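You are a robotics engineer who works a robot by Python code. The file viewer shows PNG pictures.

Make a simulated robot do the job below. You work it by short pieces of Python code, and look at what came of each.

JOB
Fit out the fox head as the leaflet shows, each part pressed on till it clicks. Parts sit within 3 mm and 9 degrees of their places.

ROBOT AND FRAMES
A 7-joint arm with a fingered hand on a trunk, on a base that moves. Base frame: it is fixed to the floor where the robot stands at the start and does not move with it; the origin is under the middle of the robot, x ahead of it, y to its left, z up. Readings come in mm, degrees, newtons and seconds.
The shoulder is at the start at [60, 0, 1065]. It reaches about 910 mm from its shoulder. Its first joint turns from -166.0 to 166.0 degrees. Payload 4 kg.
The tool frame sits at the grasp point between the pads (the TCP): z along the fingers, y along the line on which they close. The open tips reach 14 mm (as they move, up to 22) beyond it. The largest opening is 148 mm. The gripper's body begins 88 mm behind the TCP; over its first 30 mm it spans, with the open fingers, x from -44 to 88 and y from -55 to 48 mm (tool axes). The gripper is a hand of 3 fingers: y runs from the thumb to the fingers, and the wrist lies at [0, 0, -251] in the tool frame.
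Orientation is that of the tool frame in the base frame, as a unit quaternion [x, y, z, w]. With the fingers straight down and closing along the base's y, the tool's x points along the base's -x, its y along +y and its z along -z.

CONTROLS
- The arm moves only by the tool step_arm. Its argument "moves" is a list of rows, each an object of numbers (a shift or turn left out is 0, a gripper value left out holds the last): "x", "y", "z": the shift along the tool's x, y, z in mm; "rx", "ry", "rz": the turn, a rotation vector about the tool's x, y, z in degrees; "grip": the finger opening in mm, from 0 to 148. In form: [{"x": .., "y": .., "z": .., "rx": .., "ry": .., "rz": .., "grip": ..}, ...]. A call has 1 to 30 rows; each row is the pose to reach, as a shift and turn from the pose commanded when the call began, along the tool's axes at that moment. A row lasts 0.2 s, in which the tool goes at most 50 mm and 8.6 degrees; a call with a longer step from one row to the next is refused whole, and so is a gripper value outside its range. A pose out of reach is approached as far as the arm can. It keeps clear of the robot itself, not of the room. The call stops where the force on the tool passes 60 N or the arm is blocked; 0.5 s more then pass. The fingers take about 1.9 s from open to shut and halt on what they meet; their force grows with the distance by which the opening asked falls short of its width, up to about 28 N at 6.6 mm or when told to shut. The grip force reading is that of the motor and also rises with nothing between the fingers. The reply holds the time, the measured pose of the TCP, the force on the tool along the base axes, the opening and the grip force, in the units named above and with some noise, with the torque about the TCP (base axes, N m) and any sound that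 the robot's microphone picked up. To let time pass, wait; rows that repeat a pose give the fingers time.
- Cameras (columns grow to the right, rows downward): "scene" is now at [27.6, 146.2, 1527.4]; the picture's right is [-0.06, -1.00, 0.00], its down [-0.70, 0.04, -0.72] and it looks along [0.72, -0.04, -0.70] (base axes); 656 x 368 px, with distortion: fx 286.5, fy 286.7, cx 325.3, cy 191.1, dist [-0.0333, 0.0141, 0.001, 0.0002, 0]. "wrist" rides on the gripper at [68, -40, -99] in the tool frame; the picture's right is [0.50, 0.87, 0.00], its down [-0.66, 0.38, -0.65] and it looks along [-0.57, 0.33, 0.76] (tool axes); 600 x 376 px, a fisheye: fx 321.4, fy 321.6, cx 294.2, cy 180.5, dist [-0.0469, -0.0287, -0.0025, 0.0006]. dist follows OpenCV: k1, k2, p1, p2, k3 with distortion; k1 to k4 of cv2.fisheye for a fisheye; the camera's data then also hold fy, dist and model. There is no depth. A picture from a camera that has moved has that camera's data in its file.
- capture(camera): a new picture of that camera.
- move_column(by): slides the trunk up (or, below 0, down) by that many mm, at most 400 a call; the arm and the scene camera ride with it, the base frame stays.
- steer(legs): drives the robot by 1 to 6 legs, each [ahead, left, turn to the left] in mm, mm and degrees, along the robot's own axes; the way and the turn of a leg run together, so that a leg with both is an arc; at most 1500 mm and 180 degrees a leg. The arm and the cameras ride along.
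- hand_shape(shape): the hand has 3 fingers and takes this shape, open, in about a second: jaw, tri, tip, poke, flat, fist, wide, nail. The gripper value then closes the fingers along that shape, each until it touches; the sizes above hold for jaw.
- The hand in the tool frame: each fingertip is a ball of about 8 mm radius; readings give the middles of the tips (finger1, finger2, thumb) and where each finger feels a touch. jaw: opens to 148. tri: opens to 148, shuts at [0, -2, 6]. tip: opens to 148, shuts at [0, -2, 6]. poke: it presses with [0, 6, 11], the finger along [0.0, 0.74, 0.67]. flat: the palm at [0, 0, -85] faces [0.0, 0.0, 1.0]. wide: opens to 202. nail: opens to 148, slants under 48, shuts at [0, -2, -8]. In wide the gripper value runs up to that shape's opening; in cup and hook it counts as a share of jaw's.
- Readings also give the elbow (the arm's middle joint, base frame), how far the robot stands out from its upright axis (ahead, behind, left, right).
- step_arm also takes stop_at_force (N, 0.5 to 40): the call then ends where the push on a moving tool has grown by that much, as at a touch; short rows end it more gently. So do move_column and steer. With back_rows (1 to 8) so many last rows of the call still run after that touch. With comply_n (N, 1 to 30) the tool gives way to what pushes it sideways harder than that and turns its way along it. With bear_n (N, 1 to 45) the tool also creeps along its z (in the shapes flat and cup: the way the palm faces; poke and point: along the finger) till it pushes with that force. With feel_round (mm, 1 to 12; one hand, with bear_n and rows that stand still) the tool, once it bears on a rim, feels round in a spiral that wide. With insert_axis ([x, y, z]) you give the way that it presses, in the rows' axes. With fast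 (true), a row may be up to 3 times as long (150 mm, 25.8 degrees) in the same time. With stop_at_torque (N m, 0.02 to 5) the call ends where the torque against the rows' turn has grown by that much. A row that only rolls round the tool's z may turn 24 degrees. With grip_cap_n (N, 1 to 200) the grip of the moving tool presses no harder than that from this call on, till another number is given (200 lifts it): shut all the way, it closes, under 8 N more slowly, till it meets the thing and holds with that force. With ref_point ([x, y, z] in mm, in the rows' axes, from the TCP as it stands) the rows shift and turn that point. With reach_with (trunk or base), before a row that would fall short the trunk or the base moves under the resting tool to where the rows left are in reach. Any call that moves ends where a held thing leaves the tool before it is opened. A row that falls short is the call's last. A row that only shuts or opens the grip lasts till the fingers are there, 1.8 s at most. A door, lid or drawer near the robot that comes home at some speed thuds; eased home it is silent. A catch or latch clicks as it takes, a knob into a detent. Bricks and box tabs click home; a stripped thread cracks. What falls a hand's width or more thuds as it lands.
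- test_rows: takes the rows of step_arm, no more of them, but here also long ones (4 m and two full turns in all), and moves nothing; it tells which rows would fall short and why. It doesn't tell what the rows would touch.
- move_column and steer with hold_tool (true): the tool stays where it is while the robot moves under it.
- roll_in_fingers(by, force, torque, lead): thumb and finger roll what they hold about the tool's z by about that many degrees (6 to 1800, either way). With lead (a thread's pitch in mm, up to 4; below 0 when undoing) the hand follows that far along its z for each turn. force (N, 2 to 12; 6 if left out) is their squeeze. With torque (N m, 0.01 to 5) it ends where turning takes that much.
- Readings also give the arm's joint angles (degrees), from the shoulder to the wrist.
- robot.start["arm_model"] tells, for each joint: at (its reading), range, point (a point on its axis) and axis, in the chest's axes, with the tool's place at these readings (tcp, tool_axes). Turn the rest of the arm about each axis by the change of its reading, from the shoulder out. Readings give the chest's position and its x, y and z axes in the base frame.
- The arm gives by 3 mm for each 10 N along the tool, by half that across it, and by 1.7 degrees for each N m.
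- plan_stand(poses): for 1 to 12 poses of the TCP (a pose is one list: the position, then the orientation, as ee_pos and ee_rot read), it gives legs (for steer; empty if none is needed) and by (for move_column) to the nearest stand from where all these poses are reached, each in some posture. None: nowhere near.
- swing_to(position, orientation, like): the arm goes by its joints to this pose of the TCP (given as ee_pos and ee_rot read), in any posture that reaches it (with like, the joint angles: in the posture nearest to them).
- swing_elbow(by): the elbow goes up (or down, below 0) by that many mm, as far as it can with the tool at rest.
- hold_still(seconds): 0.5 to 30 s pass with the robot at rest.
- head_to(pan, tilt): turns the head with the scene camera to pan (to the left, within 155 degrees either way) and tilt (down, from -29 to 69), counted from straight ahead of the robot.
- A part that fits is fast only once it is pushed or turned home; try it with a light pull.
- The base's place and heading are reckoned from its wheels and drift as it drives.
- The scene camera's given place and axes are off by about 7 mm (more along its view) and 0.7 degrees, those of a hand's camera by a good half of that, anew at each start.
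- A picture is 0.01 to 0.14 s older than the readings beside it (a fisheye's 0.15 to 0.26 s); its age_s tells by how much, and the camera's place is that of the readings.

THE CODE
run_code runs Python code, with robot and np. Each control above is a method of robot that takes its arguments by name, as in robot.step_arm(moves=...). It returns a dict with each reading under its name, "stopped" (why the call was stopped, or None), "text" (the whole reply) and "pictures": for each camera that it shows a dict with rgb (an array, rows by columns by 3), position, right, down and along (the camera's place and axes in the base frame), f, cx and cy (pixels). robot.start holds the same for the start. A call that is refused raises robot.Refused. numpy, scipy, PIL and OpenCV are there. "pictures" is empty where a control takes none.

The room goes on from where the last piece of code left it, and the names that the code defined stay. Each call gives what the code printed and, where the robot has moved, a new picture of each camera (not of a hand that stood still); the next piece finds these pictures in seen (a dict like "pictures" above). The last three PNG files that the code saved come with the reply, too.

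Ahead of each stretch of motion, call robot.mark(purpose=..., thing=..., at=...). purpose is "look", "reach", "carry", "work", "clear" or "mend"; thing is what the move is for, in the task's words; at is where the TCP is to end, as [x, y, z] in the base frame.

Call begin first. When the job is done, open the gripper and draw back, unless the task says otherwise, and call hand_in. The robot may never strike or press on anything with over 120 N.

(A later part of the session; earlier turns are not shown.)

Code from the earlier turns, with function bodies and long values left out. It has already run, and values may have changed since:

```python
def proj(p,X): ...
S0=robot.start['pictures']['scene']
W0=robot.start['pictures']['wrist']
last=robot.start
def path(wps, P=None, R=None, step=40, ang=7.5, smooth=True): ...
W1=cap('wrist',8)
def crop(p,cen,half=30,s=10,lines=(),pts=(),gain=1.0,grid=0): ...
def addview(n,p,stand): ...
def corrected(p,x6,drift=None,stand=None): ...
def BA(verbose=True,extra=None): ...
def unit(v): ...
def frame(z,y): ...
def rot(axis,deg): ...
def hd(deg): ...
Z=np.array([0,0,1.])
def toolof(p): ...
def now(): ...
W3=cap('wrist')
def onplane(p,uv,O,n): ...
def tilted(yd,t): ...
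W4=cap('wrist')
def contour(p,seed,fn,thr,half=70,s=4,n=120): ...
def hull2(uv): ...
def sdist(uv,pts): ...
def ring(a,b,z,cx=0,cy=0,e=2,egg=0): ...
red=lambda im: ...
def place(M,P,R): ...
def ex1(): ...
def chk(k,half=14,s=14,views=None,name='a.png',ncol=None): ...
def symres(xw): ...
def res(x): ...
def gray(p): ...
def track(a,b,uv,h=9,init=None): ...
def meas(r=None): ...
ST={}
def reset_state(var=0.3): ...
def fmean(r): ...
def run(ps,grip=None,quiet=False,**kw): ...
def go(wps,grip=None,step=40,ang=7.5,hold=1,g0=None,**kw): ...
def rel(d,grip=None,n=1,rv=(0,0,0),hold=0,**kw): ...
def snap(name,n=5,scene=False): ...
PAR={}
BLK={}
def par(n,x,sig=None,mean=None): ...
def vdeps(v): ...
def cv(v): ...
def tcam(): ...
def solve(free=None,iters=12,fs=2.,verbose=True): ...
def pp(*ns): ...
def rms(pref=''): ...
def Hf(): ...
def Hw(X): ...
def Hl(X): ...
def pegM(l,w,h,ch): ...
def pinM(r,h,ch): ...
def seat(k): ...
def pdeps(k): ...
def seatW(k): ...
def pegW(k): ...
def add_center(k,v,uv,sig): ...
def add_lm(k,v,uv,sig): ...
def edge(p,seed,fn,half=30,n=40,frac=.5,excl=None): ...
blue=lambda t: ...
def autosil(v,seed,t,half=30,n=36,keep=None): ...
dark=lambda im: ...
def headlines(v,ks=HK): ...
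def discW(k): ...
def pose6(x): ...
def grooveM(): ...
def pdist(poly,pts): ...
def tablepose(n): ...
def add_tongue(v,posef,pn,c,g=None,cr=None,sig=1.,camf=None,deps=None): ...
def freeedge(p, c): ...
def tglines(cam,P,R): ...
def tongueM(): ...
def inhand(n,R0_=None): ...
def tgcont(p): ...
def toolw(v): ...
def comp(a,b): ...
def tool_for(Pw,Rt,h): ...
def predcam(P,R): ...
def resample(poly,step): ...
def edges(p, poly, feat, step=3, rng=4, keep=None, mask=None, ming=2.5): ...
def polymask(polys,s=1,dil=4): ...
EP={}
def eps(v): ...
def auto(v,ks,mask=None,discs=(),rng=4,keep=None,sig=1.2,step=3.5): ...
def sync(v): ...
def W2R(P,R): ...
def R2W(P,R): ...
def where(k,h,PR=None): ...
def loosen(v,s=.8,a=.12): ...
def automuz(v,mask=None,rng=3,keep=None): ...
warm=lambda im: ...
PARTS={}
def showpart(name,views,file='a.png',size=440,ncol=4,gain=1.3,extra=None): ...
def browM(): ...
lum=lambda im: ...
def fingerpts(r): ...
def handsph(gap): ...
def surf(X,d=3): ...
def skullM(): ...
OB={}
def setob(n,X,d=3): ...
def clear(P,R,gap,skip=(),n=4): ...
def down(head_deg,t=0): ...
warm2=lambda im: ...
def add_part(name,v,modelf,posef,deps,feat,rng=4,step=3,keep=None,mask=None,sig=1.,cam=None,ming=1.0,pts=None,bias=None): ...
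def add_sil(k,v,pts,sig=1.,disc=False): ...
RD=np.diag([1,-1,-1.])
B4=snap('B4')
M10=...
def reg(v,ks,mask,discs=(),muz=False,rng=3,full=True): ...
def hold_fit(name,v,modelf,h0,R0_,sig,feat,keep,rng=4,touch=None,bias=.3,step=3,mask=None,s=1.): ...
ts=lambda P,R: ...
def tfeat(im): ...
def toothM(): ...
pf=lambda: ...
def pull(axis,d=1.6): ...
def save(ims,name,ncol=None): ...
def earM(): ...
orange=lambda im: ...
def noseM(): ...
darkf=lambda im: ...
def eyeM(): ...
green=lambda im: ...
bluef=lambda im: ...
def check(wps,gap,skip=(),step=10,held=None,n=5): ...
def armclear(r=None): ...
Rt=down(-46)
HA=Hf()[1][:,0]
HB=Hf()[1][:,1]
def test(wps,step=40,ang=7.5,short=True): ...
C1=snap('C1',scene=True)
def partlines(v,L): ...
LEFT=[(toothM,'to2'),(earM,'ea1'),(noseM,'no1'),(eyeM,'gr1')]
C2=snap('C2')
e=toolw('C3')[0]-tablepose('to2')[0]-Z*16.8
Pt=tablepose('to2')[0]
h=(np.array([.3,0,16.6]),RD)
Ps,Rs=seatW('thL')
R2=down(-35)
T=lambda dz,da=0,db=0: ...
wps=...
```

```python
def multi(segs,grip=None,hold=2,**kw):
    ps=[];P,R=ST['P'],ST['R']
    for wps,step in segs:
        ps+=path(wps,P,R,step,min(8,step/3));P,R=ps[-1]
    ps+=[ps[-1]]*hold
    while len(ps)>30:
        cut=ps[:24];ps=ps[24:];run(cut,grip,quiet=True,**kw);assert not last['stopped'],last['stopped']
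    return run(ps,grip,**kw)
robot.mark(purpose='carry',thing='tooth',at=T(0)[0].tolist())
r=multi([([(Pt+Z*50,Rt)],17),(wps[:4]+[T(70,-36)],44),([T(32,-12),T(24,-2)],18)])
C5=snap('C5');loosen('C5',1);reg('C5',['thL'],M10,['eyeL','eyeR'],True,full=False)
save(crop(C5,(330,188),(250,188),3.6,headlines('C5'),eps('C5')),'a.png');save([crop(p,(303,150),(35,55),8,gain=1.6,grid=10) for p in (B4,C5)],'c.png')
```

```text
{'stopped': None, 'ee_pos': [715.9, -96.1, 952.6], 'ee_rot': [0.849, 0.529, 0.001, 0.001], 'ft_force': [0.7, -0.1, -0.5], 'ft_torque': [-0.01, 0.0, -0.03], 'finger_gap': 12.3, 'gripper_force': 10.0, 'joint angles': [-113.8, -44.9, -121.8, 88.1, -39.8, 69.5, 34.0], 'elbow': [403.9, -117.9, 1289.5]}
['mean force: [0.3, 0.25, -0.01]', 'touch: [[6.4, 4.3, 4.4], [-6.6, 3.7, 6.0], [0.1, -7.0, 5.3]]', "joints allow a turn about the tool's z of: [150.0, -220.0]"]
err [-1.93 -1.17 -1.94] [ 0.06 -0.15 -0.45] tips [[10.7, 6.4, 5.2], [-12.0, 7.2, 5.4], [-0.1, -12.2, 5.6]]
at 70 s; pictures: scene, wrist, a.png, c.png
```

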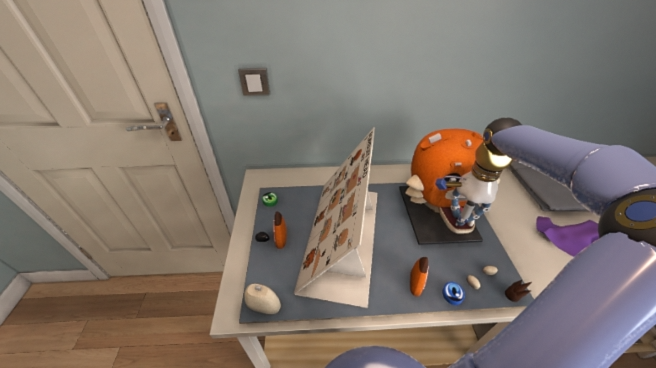

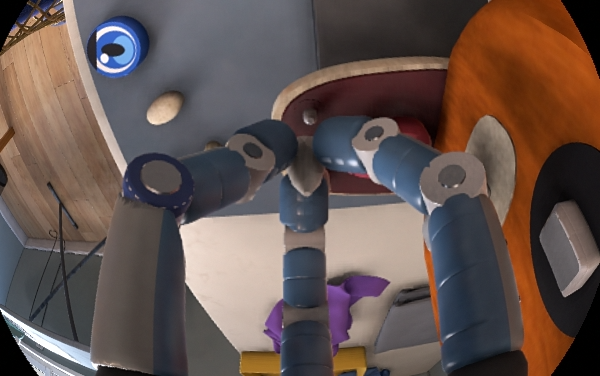

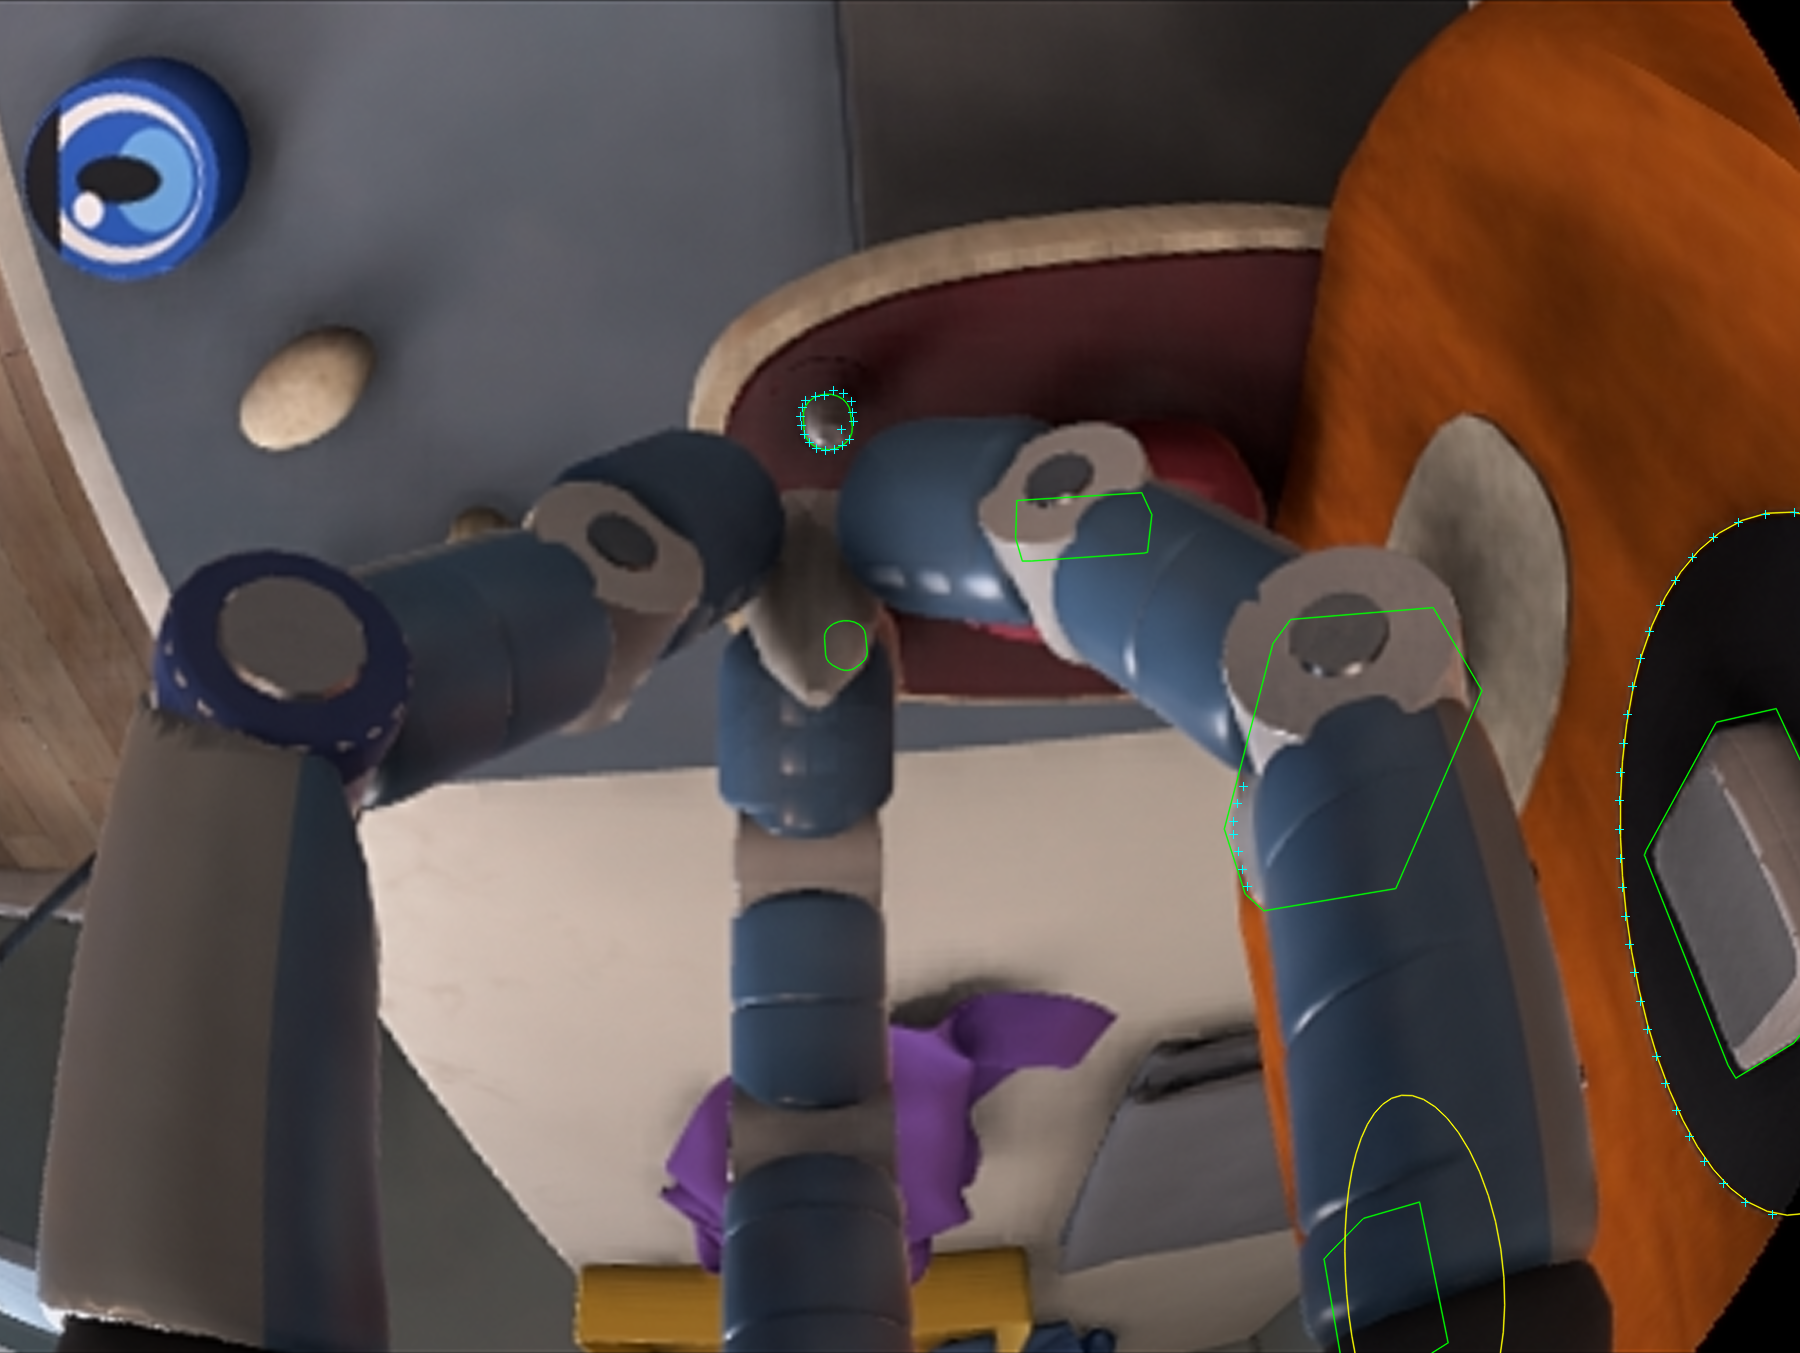

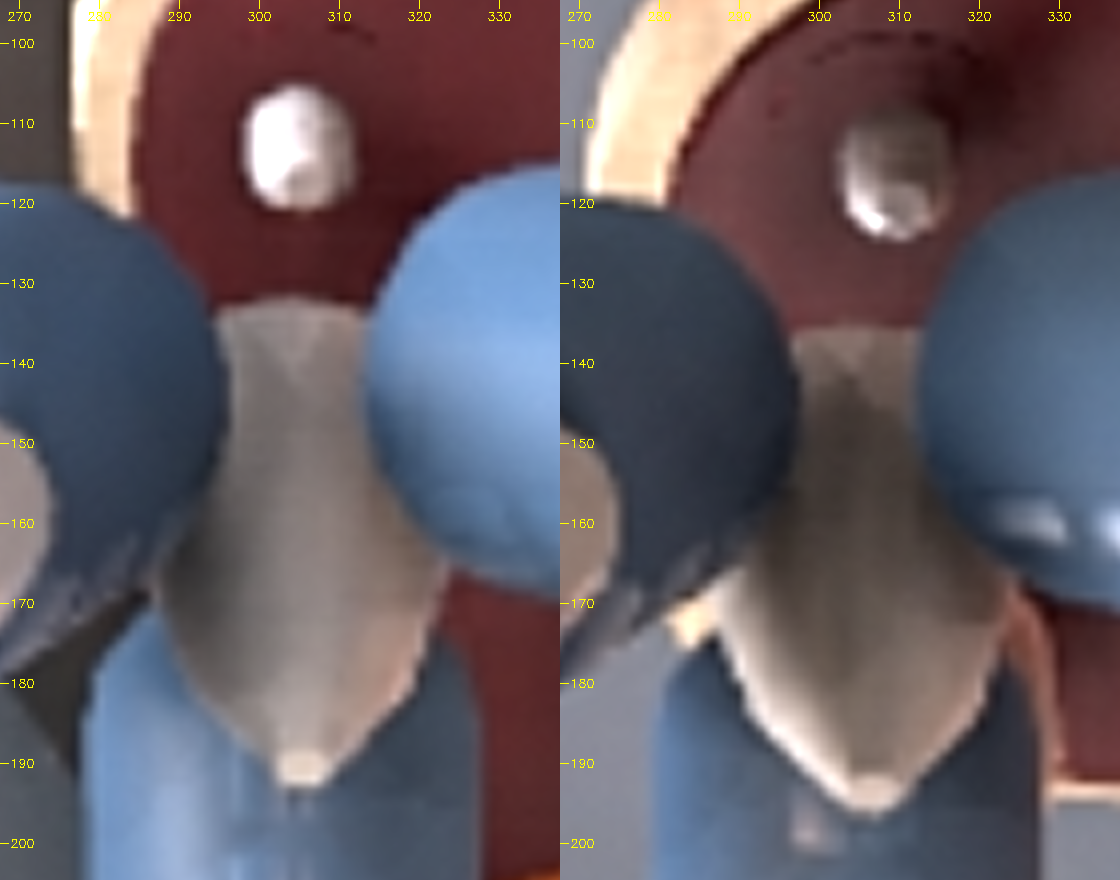

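```python
par('hC5',[0,0,16.2,0,0,0],[2,2,.7,4,4,.1]);pf=lambda:inhand('hC5',RD)
add_part('to2h','C5',toothM,pf,['hC5','toM'],None,cam=tcam,pts=[(299,135.7),(305,135.2),(311,135.8),(288.3,172),(291,180),(294.5,186),(301,193),(306.3,195.7),(312,192.5),(319,184),(322,176)],sig=.5)
BLK['apexC5']=(['w','hC5','toM'],lambda:(proj(tcam(),place(Z*PAR['toM'][5],*inhand('hC5',RD)))-[306.3,193.1])/.5)
BLK['apexB4']=(['w','hB4','toM'],lambda:(proj(tcam(),place(Z*PAR['toM'][5],*inhand('hB4',RD)))-[305.5,190.2])/.5)
m_,_,c_,e_=PARTS['to1h','B4'];add_part('to1h','B4',toothM,lambda:inhand('hB4',RD),['hB4','toM'],None,cam=tcam,pts=e_,sig=.5)
m_,_,c_,e_=PARTS['to2h','C5'];add_part('to2h','C5',toothM,lambda:inhand('hC5',RD),['hC5','toM'],None,cam=tcam,pts=e_,sig=.5)
tc2=np.array([-.1,.3,5.4]);BLK['touchC5']=(['hC5'],lambda:((tc2-inhand('hC5',RD)[0])@inhand('hC5',RD)[1])[:2]/.5)
solve(['hC5','vC5']);pp('hC5','vC5');h=inhand('hC5',RD);where('thL',h,toolw('C5'))
sync('C5');Ps,Rs=seatW('thL')
robot.mark(purpose='work',thing='tooth',at=T(0)[0].tolist())
r=go([T(17),T(10)],step=6,hold=1)
C6=snap('C6',3);loosen('C6',1);reg('C6',['eyeL'],M10,['eyeL'],True,full=False);where('thL',h,toolw('C6'));where('thL',h)
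save(crop(C6,(400,160),(200,130),4.5,headlines('C6'),eps('C6'),1.3),'a.png')
```

```text
cost 49.2 iters 5 N 12
hC5 [-0.25  1.   15.04  1.11  3.98 -0.  ] +- [0.29 0.27 0.45 0.8  0.83 0.1 ]
vC5 [ 0.92  0.11 -1.01 -0.14 -0.09 -0.09] +- [0.27 0.21 0.22 0.09 0.1  0.1 ]
part in seat frame [-2.8  -1.61 24.67] rot [ 2.83 -3.11 54.54]
{'stopped': None, 'ee_pos': [719.2, -94.1, 939.0], 'ee_rot': [0.846, 0.533, 0.001, 0.001], 'ft_force': [-0.1, 0.3, -0.2], 'ft_torque': [0.0, 0.01, -0.02], 'finger_gap': 12.5, 'gripper_force': 10.0, 'joint angles': [-114.7, -46.2, -122.5, 88.4, -40.9, 68.3, 34.5], 'elbow': [409.4, -120.8, 1282.6]}
['touch: [[5.8, 3.8, 5.3], [-6.8, 3.9, 5.8], [0.6, -6.4, 4.4]]', "joints allow a turn about the tool's z of: [150.0, -220.0]"]
err [0.98 0.43 0.51] [ 0.09 -0.12  0.06] tips [[10.7, 6.4, 5.2], [-12.4, 6.5, 4.3], [-0.1, -12.2, 5.6]]
part in seat frame [ 0.46  0.3  11.24] rot [ 2.88 -3.21 55.05]
part in seat frame [ 0.46  0.12 10.22] rot [ 2.94 -3.21 55.01]
at 71 s; pictures: scene, wrist, a.png
```

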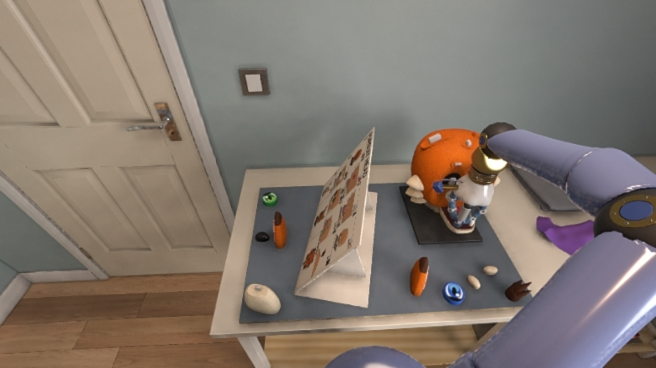

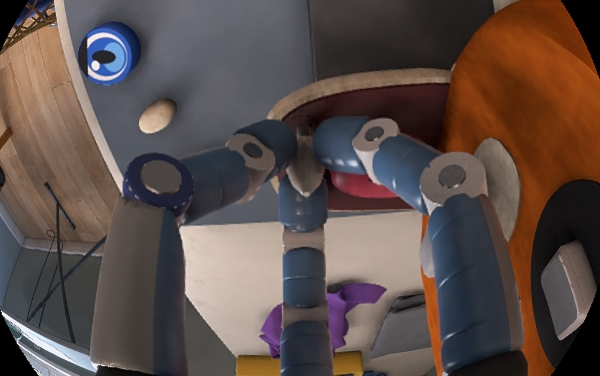

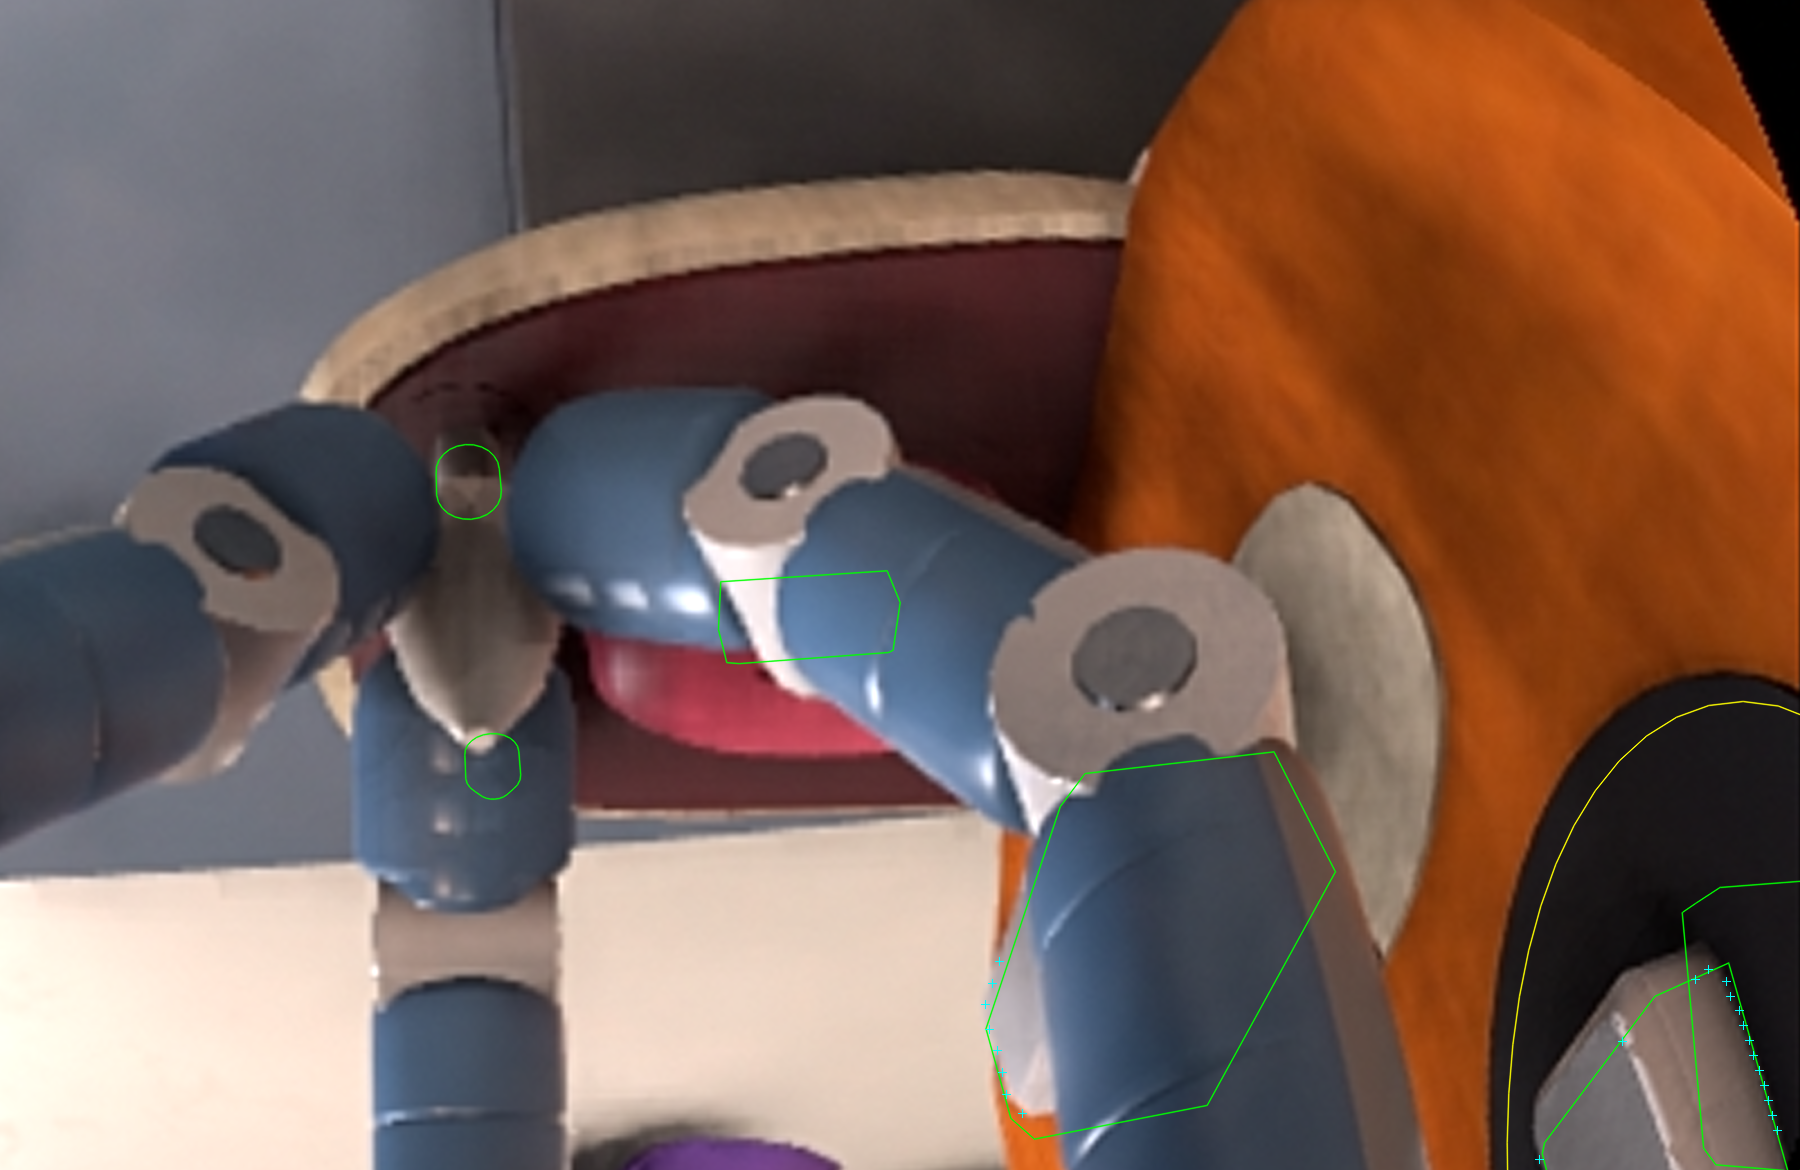

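```python
def unreg(v):
    for k in [k for k in BLK if k.endswith('_'+v) and k.startswith(('sil','disc'))]: del BLK[k]
    for k in [k for k in EP if k[0]==v]: del EP[k]
    PAR['v'+v][:]=0
def reg(v,ks,mask,discs=(),muz=False,rngs=(10,5,3,3),full=False,keep=None):
    unreg(v)
    for i,rng in enumerate(rngs):
        auto(v,ks,mask,discs,rng,keep)
        if muz and rng<=3: automuz(v,mask,rng,keep)
        solve(['v'+v],verbose=False)
    if full: solve()
    print('view',v,PAR['v'+v],{k:round(float(np.sqrt(np.mean(b[1]()**2))),1) for k,b in BLK.items() if k.endswith('_'+v)})
loosen('C6',1.5,.15);reg('C6',['eyeL'],M10,['eyeL']);where('thL',h,toolw('C6'))
reg('C5',['thL','eyeL'],M10,['eyeL'],rngs=(4,3,3));where('thL',h,toolw('C5'))
save(crop(C6,(400,188),(200,188),4,headlines('C6',['thL','muz','eyeL']),eps('C6'),1.3),'a.png');save([crop(p,(303,150),(35,55),8,[hull2(proj(cv(v),pegW('thL')))[0]],gain=2,grid=10) for v,p in (('C5',C5),('C6',C6))],'c.png')
```

```text
view C6 [-0.09  2.2  -2.59  0.03  0.3  -0.04] {'sil_eyeL_C6': 0.8, 'disc_eyeL_C6': 0.8}
part in seat frame [ 1.05  0.17 13.59] rot [ 2.86 -3.4  55.24]
view C5 [ 0.6   0.28 -0.42 -0.06  0.11 -0.14] {'p_to2h_C5': 1.0, 'sil_thL_C5': 0.7, 'sil_eyeL_C5': 0.8, 'disc_eyeL_C5': 0.8}
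part in seat frame [-2.71 -1.97 24.24] rot [ 2.84 -3.25 54.71]
at 71 s; pictures: a.png, c.png
```

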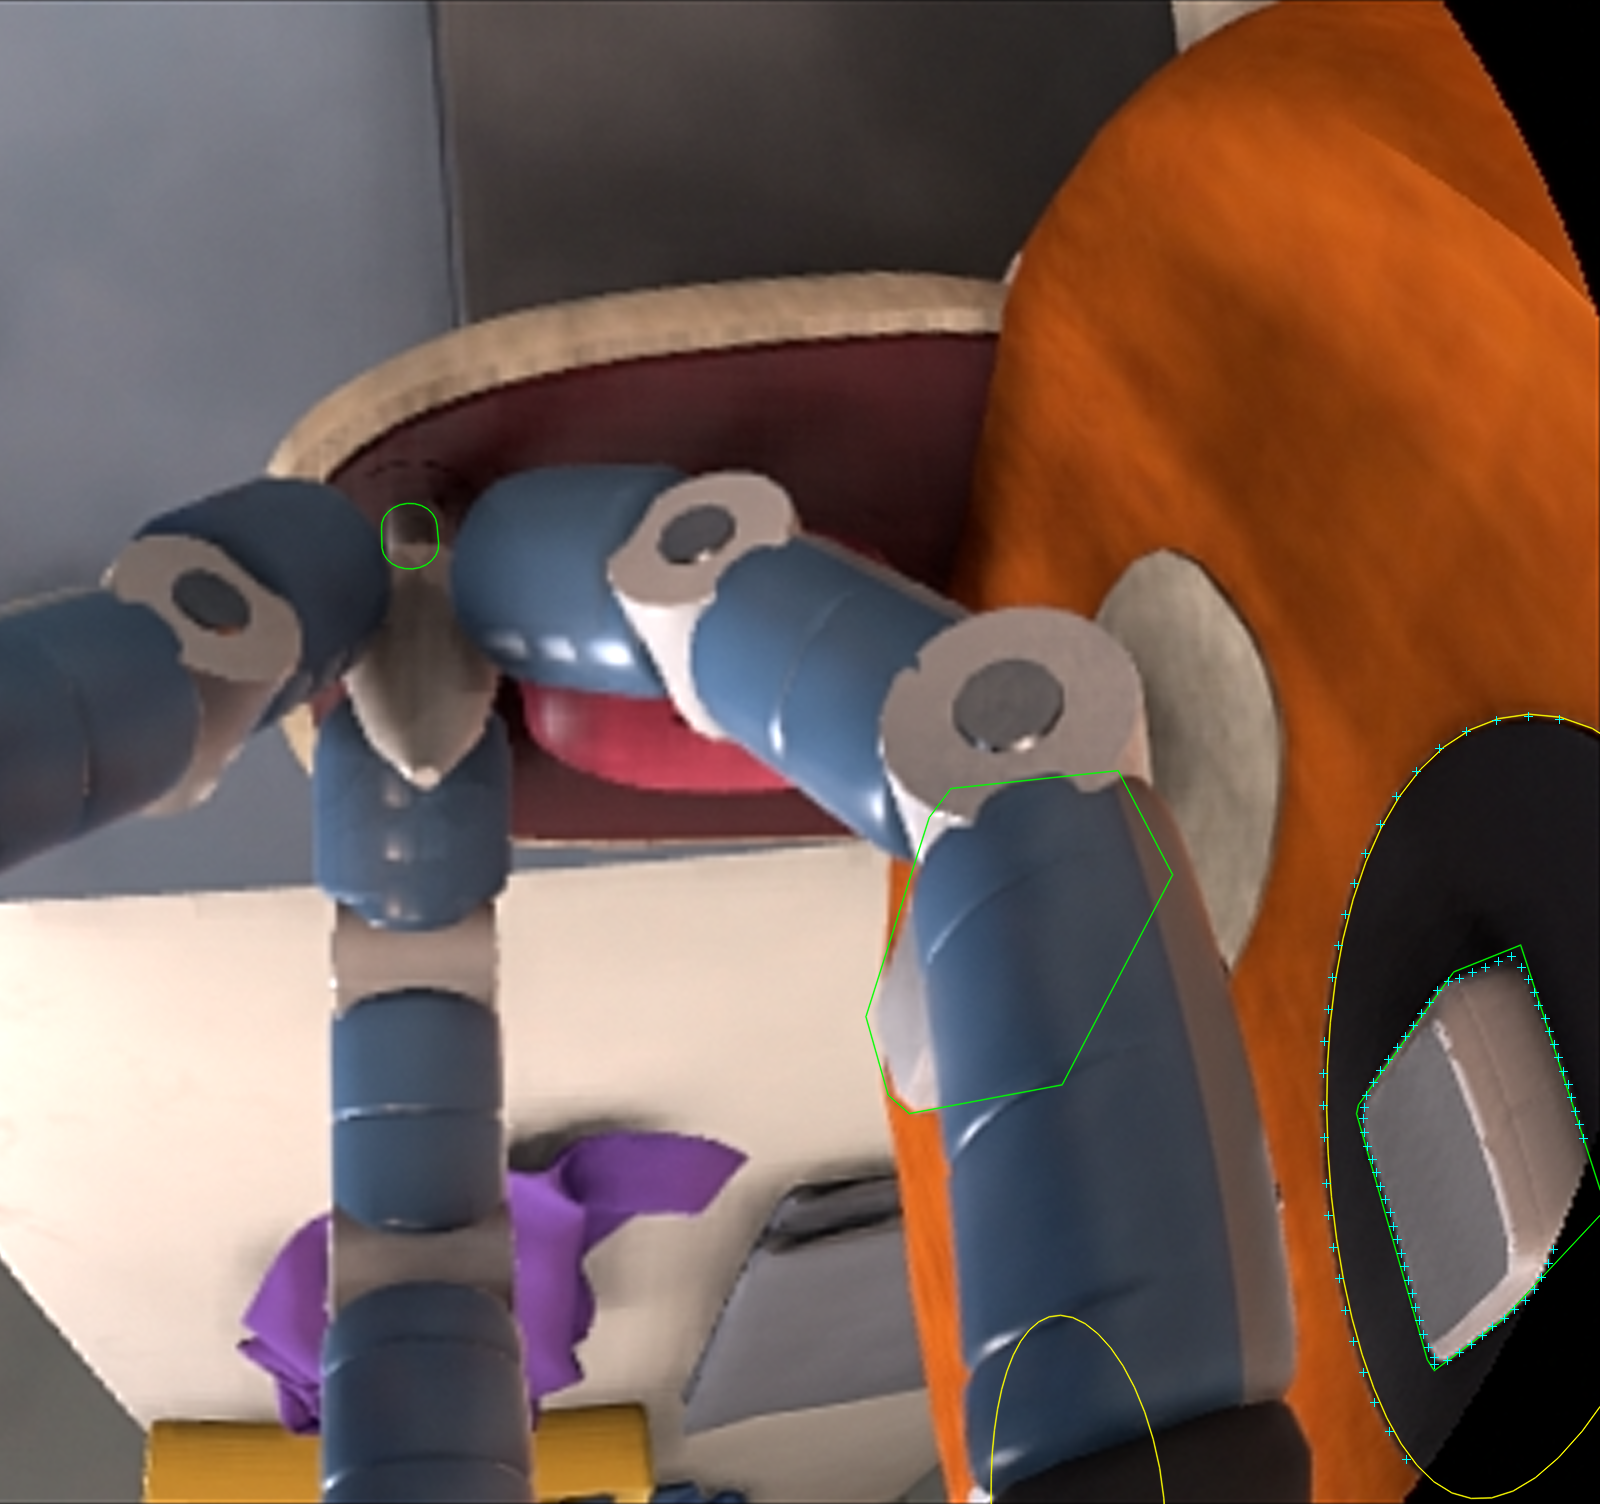

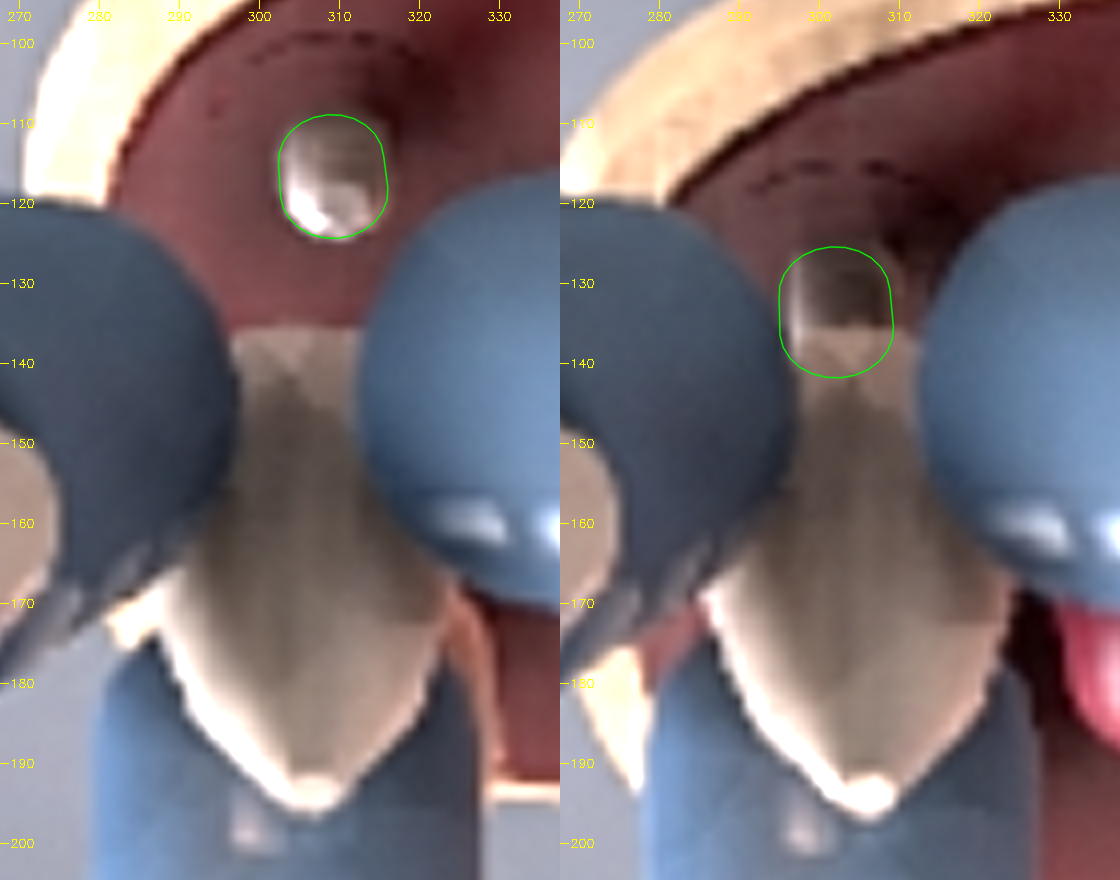

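```python
unreg('C6')
r=go([T(8,-.4),T(-1.2,-.4)],step=2,hold=0,stop_at_force=3);where('thL',h)
```

```text
{'stopped': "stopped in row 6: the force on the tool changed by as much as was asked; the commanded pose now lies on the row's line, as far along as the tool got", 'ee_pos': [719.5, -93.6, 931.4], 'ee_rot': [0.846, 0.533, 0.001, 0.002], 'ft_force': [-0.4, 0.6, 0.7], 'ft_torque': [-0.05, -0.05, 0.0], 'finger_gap': 12.6, 'gripper_force': 9.9, 'joint angles': [-115.2, -46.0, -123.6, 89.3, -40.7, 66.8, 34.7], 'elbow': [411.2, -115.7, 1283.0]}
['touch: [[6.5, 4.5, 4.2], [-6.8, 3.0, 6.2], [-0.1, -7.1, 4.0]]', "joints allow a turn about the tool's z of: [150.0, -220.0]", "stopped in row 6: the force on the tool changed by as much as was asked; the commanded pose now lies on the row's line, as far along as the tool got"]
err [-0.    0.68  4.78] [-0.17 -0.17  0.1 ] tips [[10.7, 6.4, 5.2], [-12.4, 6.5, 4.3], [-0.1, -12.2, 5.6]]
part in seat frame [-0.25  0.62  3.59] rot [ 2.69 -3.17 55.09]
at 72 s; pictures: scene, wrist
```

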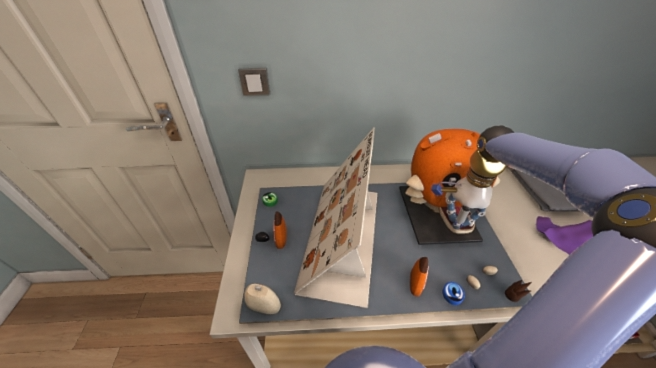

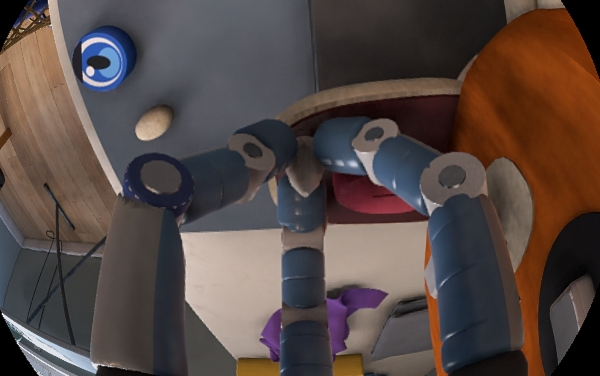

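```python
r=rel(-Z*5.5,n=5,stop_at_force=8);where('thL',h)
```

```text
{'stopped': "stopped in row 5: the force on the tool changed by as much as was asked; the commanded pose now lies on the row's line, as far along as the tool got", 'ee_pos': [719.6, -93.3, 931.0], 'ee_rot': [0.847, 0.531, 0.0, 0.002], 'ft_force': [-1.7, 0.8, 1.0], 'ft_torque': [-0.15, -0.06, -0.1], 'finger_gap': 11.9, 'gripper_force': 10.5, 'joint angles': [-115.4, -46.1, -123.8, 89.3, -41.0, 66.7, 35.0], 'elbow': [408.3, -117.6, 1282.6]}
['touch: [[5.3, 3.2, 5.5], [-7.6, 3.1, 5.5], [0.1, -7.2, 5.4]]', "joints allow a turn about the tool's z of: [150.0, -220.0]", "stopped in row 5: the force on the tool changed by as much as was asked; the commanded pose now lies on the row's line, as far along as the tool got"]
err [0.75 0.45 4.77] [-0.11  0.07 -0.13] tips [[10.7, 6.4, 5.2], [-11.9, 4.6, 4.9], [-0.1, -12.2, 5.6]]
part in seat frame [0.53 0.92 2.86] rot [ 2.64 -3.05 54.96]
at 74 s; pictures: scene, wrist
```

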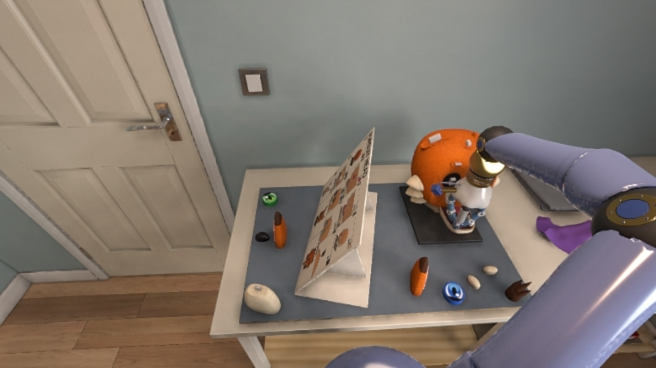

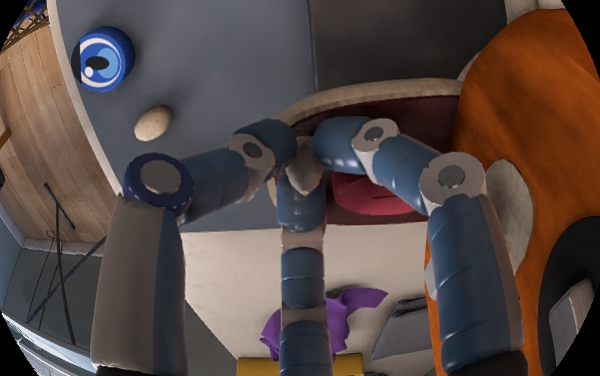

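```python
setob('toothR',place(np.vstack([ring(7.7,7.7,0),ring(7.7,7.7,24.7)]),*seatW('thR')),1.5)
print('now',clear(*R2W(*ST['act']),11.5,('peg_thL',),5))
for a in (-35,-40,-45,-48,-52,-56):
    for lb_,la in((0,0),(3,0),(3,3)):
        R=rot(HB,-la)@rot(HA,-lb_)@down(a);P=Ps-R@h[0];print(a,lb_,la,clear(P,R,11.5,('peg_thL',),4))
Pp_,Rp_=comp(R2W(*ST['act']),h);print('tooth axis in head frame',Rp_[:,2]@Hf()[1])
```

```text
now [(0.6, 'toothR', 'f20'), (2.0, 'jaw', 'th0'), (4.0, 'tongue', 'f20'), (10.1, 'peg_eyeL', 'f12'), (11.2, 'skull', 'f11')]
-35 0 0 [(-1.4, 'toothR', 'f20'), (-0.8, 'jaw', 'f10'), (3.9, 'tongue', 'f20'), (10.8, 'peg_muz', 'f11')]
-35 3 0 [(-1.3, 'jaw', 'th0'), (0.3, 'toothR', 'f20'), (4.1, 'tongue', 'f20'), (10.7, 'peg_eyeL', 'body')]
-35 3 3 [(-2.0, 'jaw', 'th0'), (0.5, 'toothR', 'f20'), (4.6, 'tongue', 'f20'), (12.7, 'peg_thR', 'f20')]
-40 0 0 [(-0.8, 'jaw', 'f20'), (-0.7, 'toothR', 'f20'), (5.0, 'tongue', 'f10'), (6.9, 'peg_muz', 'f11')]
-40 3 0 [(-1.3, 'jaw', 'th0'), (0.9, 'toothR', 'f20'), (5.2, 'tongue', 'f20'), (9.6, 'peg_muz', 'f11')]
-40 3 3 [(-2.0, 'jaw', 'th0'), (1.3, 'toothR', 'f20'), (5.7, 'tongue', 'f10'), (10.4, 'peg_muz', 'f11')]
-45 0 0 [(-0.9, 'jaw', 'th0'), (0.3, 'toothR', 'f20'), (2.8, 'peg_muz', 'f11'), (3.8, 'tongue', 'f10')]
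-45 3 0 [(-1.4, 'jaw', 'th0'), (1.9, 'toothR', 'f20'), (4.3, 'tongue', 'f10'), (5.8, 'peg_muz', 'f11')]
-45 3 3 [(-2.0, 'jaw', 'th0'), (2.3, 'toothR', 'f20'), (4.5, 'tongue', 'f10'), (6.3, 'peg_muz', 'f11')]
-48 0 0 [(-0.9, 'jaw', 'th0'), (0.4, 'peg_muz', 'f11'), (1.1, 'toothR', 'f20'), (3.1, 'tongue', 'f10')]
-48 3 0 [(-1.4, 'jaw', 'th0'), (2.6, 'toothR', 'f20'), (3.3, 'peg_muz', 'f11'), (3.6, 'tongue', 'f10')]
-48 3 3 [(-1.9, 'jaw', 'th0'), (3.1, 'toothR', 'f20'), (3.8, 'tongue', 'f10'), (3.9, 'peg_muz', 'f11')]
-52 0 0 [(-2.9, 'peg_muz', 'f11'), (-0.8, 'jaw', 'th0'), (2.1, 'tongue', 'f10'), (2.2, 'toothR', 'f20')]
-52 3 0 [(-1.5, 'jaw', 'th0'), (0.1, 'peg_muz', 'f11'), (2.6, 'tongue', 'f10'), (3.7, 'toothR', 'f20')]
-52 3 3 [(-1.9, 'jaw', 'th0'), (0.6, 'peg_muz', 'f11'), (2.9, 'tongue', 'f10'), (4.2, 'toothR', 'f20')]
-56 0 0 [(-6.2, 'peg_muz', 'f11'), (-0.8, 'jaw', 'f10'), (1.2, 'tongue', 'f10'), (3.4, 'toothR', 'f20')]
-56 3 0 [(-3.2, 'peg_muz', 'f11'), (-1.4, 'jaw', 'th0'), (1.7, 'tongue', 'f10'), (4.8, 'toothR', 'f20')]
-56 3 3 [(-2.6, 'peg_muz', 'f11'), (-1.9, 'jaw', 'th0'), (1.9, 'tongue', 'f10'), (5.4, 'toothR', 'f20')]
tooth axis in head frame [-0.02 -0.06  1.  ]
at 74 s; pictures: none, as the robot has not moved
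```

```python
robot.mark(purpose='mend',thing='tooth',at=(Ps+Z*15).tolist())
R2=rot(HA,-2.5)@down(-46)
r=go([T(3.2,0,.3)],ang=3,hold=1);where('thL',h)
robot.mark(purpose='work',thing='tooth',at=T(0)[0].tolist())
r=rel(-Z*5.5,n=5,stop_at_force=7);where('thL',h)
```

```text
{'stopped': None, 'ee_pos': [719.2, -93.8, 931.0], 'ee_rot': [0.891, 0.454, -0.006, 0.017], 'ft_force': [0.2, -0.3, -0.2], 'ft_torque': [0.03, 0.04, 0.0], 'finger_gap': 11.8, 'gripper_force': 10.0, 'joint angles': [-117.0, -44.3, -126.2, 90.3, -40.6, 65.4, 45.7], 'elbow': [411.3, -110.4, 1291.9]}
['touch: [[5.2, 3.7, 4.7], [-7.2, 3.9, 6.3], [-0.1, -6.4, 4.2]]', "joints allow a turn about the tool's z of: [130.0, -230.0]"]
err [ 0.27 -0.12 -0.04] [0.36 0.12 0.66] tips [[10.7, 6.4, 5.2], [-11.9, 7.3, 5.5], [-0.1, -12.2, 5.6]]
part in seat frame [0.16 0.26 3.17] rot [ 0.46 -2.45 44.45]
{'stopped': None, 'ee_pos': [718.4, -94.3, 928.4], 'ee_rot': [0.893, 0.449, -0.005, 0.018], 'ft_force': [1.3, 0.9, 3.0], 'ft_torque': [0.01, -0.04, 0.01], 'finger_gap': 11.8, 'gripper_force': 10.5, 'joint angles': [-117.1, -44.5, -126.5, 90.6, -40.9, 64.8, 46.4], 'elbow': [411.5, -107.2, 1291.4]}
['touch: [[8.1, 3.1, 6.8], [-6.8, 3.3, 6.1], [0.2, -5.5, 5.2]]', "joints allow a turn about the tool's z of: [130.0, -230.0]", 'heard: snap']
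err [-0.48 -1.35  1.36] [ 0.08 -0.03 -0.3 ] tips [[10.7, 6.4, 5.2], [-10.2, 6.9, 5.4], [-0.1, -12.2, 5.6]]
part in seat frame [-0.53 -0.97 -0.97] rot [ 0.51 -2.52 44.15]
at 77 s; pictures: scene, wrist
```

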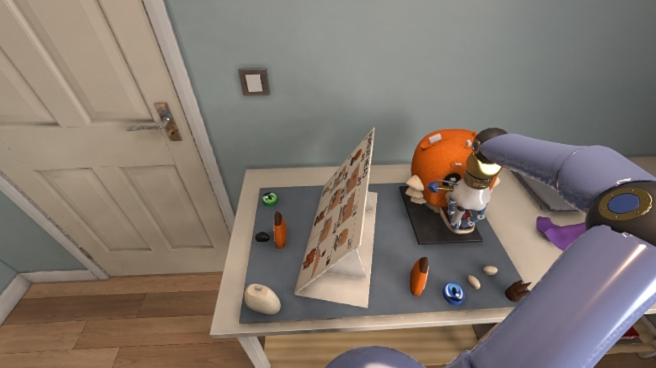

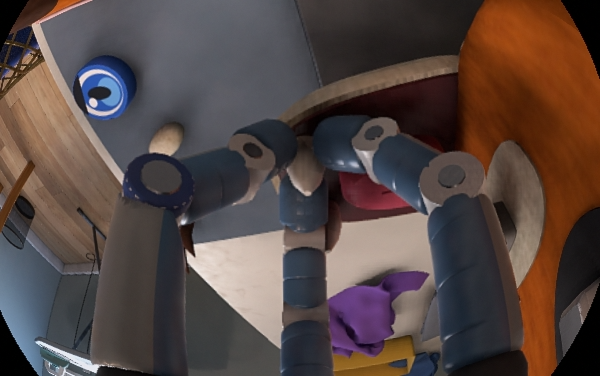

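```python
r=pull(Z,2.5)
save([crop(W0,(300,130),(36,36),8,gain=1.2,grid=10),crop(W1,(70,45),(48,48),6,gain=1.5,grid=10),crop(W3,(265,205),(72,72),4,gain=1.6,grid=10),crop(W4,(265,260),(72,72),4,gain=1.6,grid=10),crop(C1,(48,130),(58,58),5,gain=1.5,grid=10),crop(S0,(225,252),(24,24),12,gain=1.1,grid=10)],'a.png',3)
```

```text
pull force along the axis -1.41 F [ 2.25  0.19 -1.41] stopped None ['touch: [[6.3, 4.0, 5.5], [-6.5, 4.3, 6.1], [0.1, -6.4, 5.0]]']
at 78 s; pictures: scene, wrist, a.png
```

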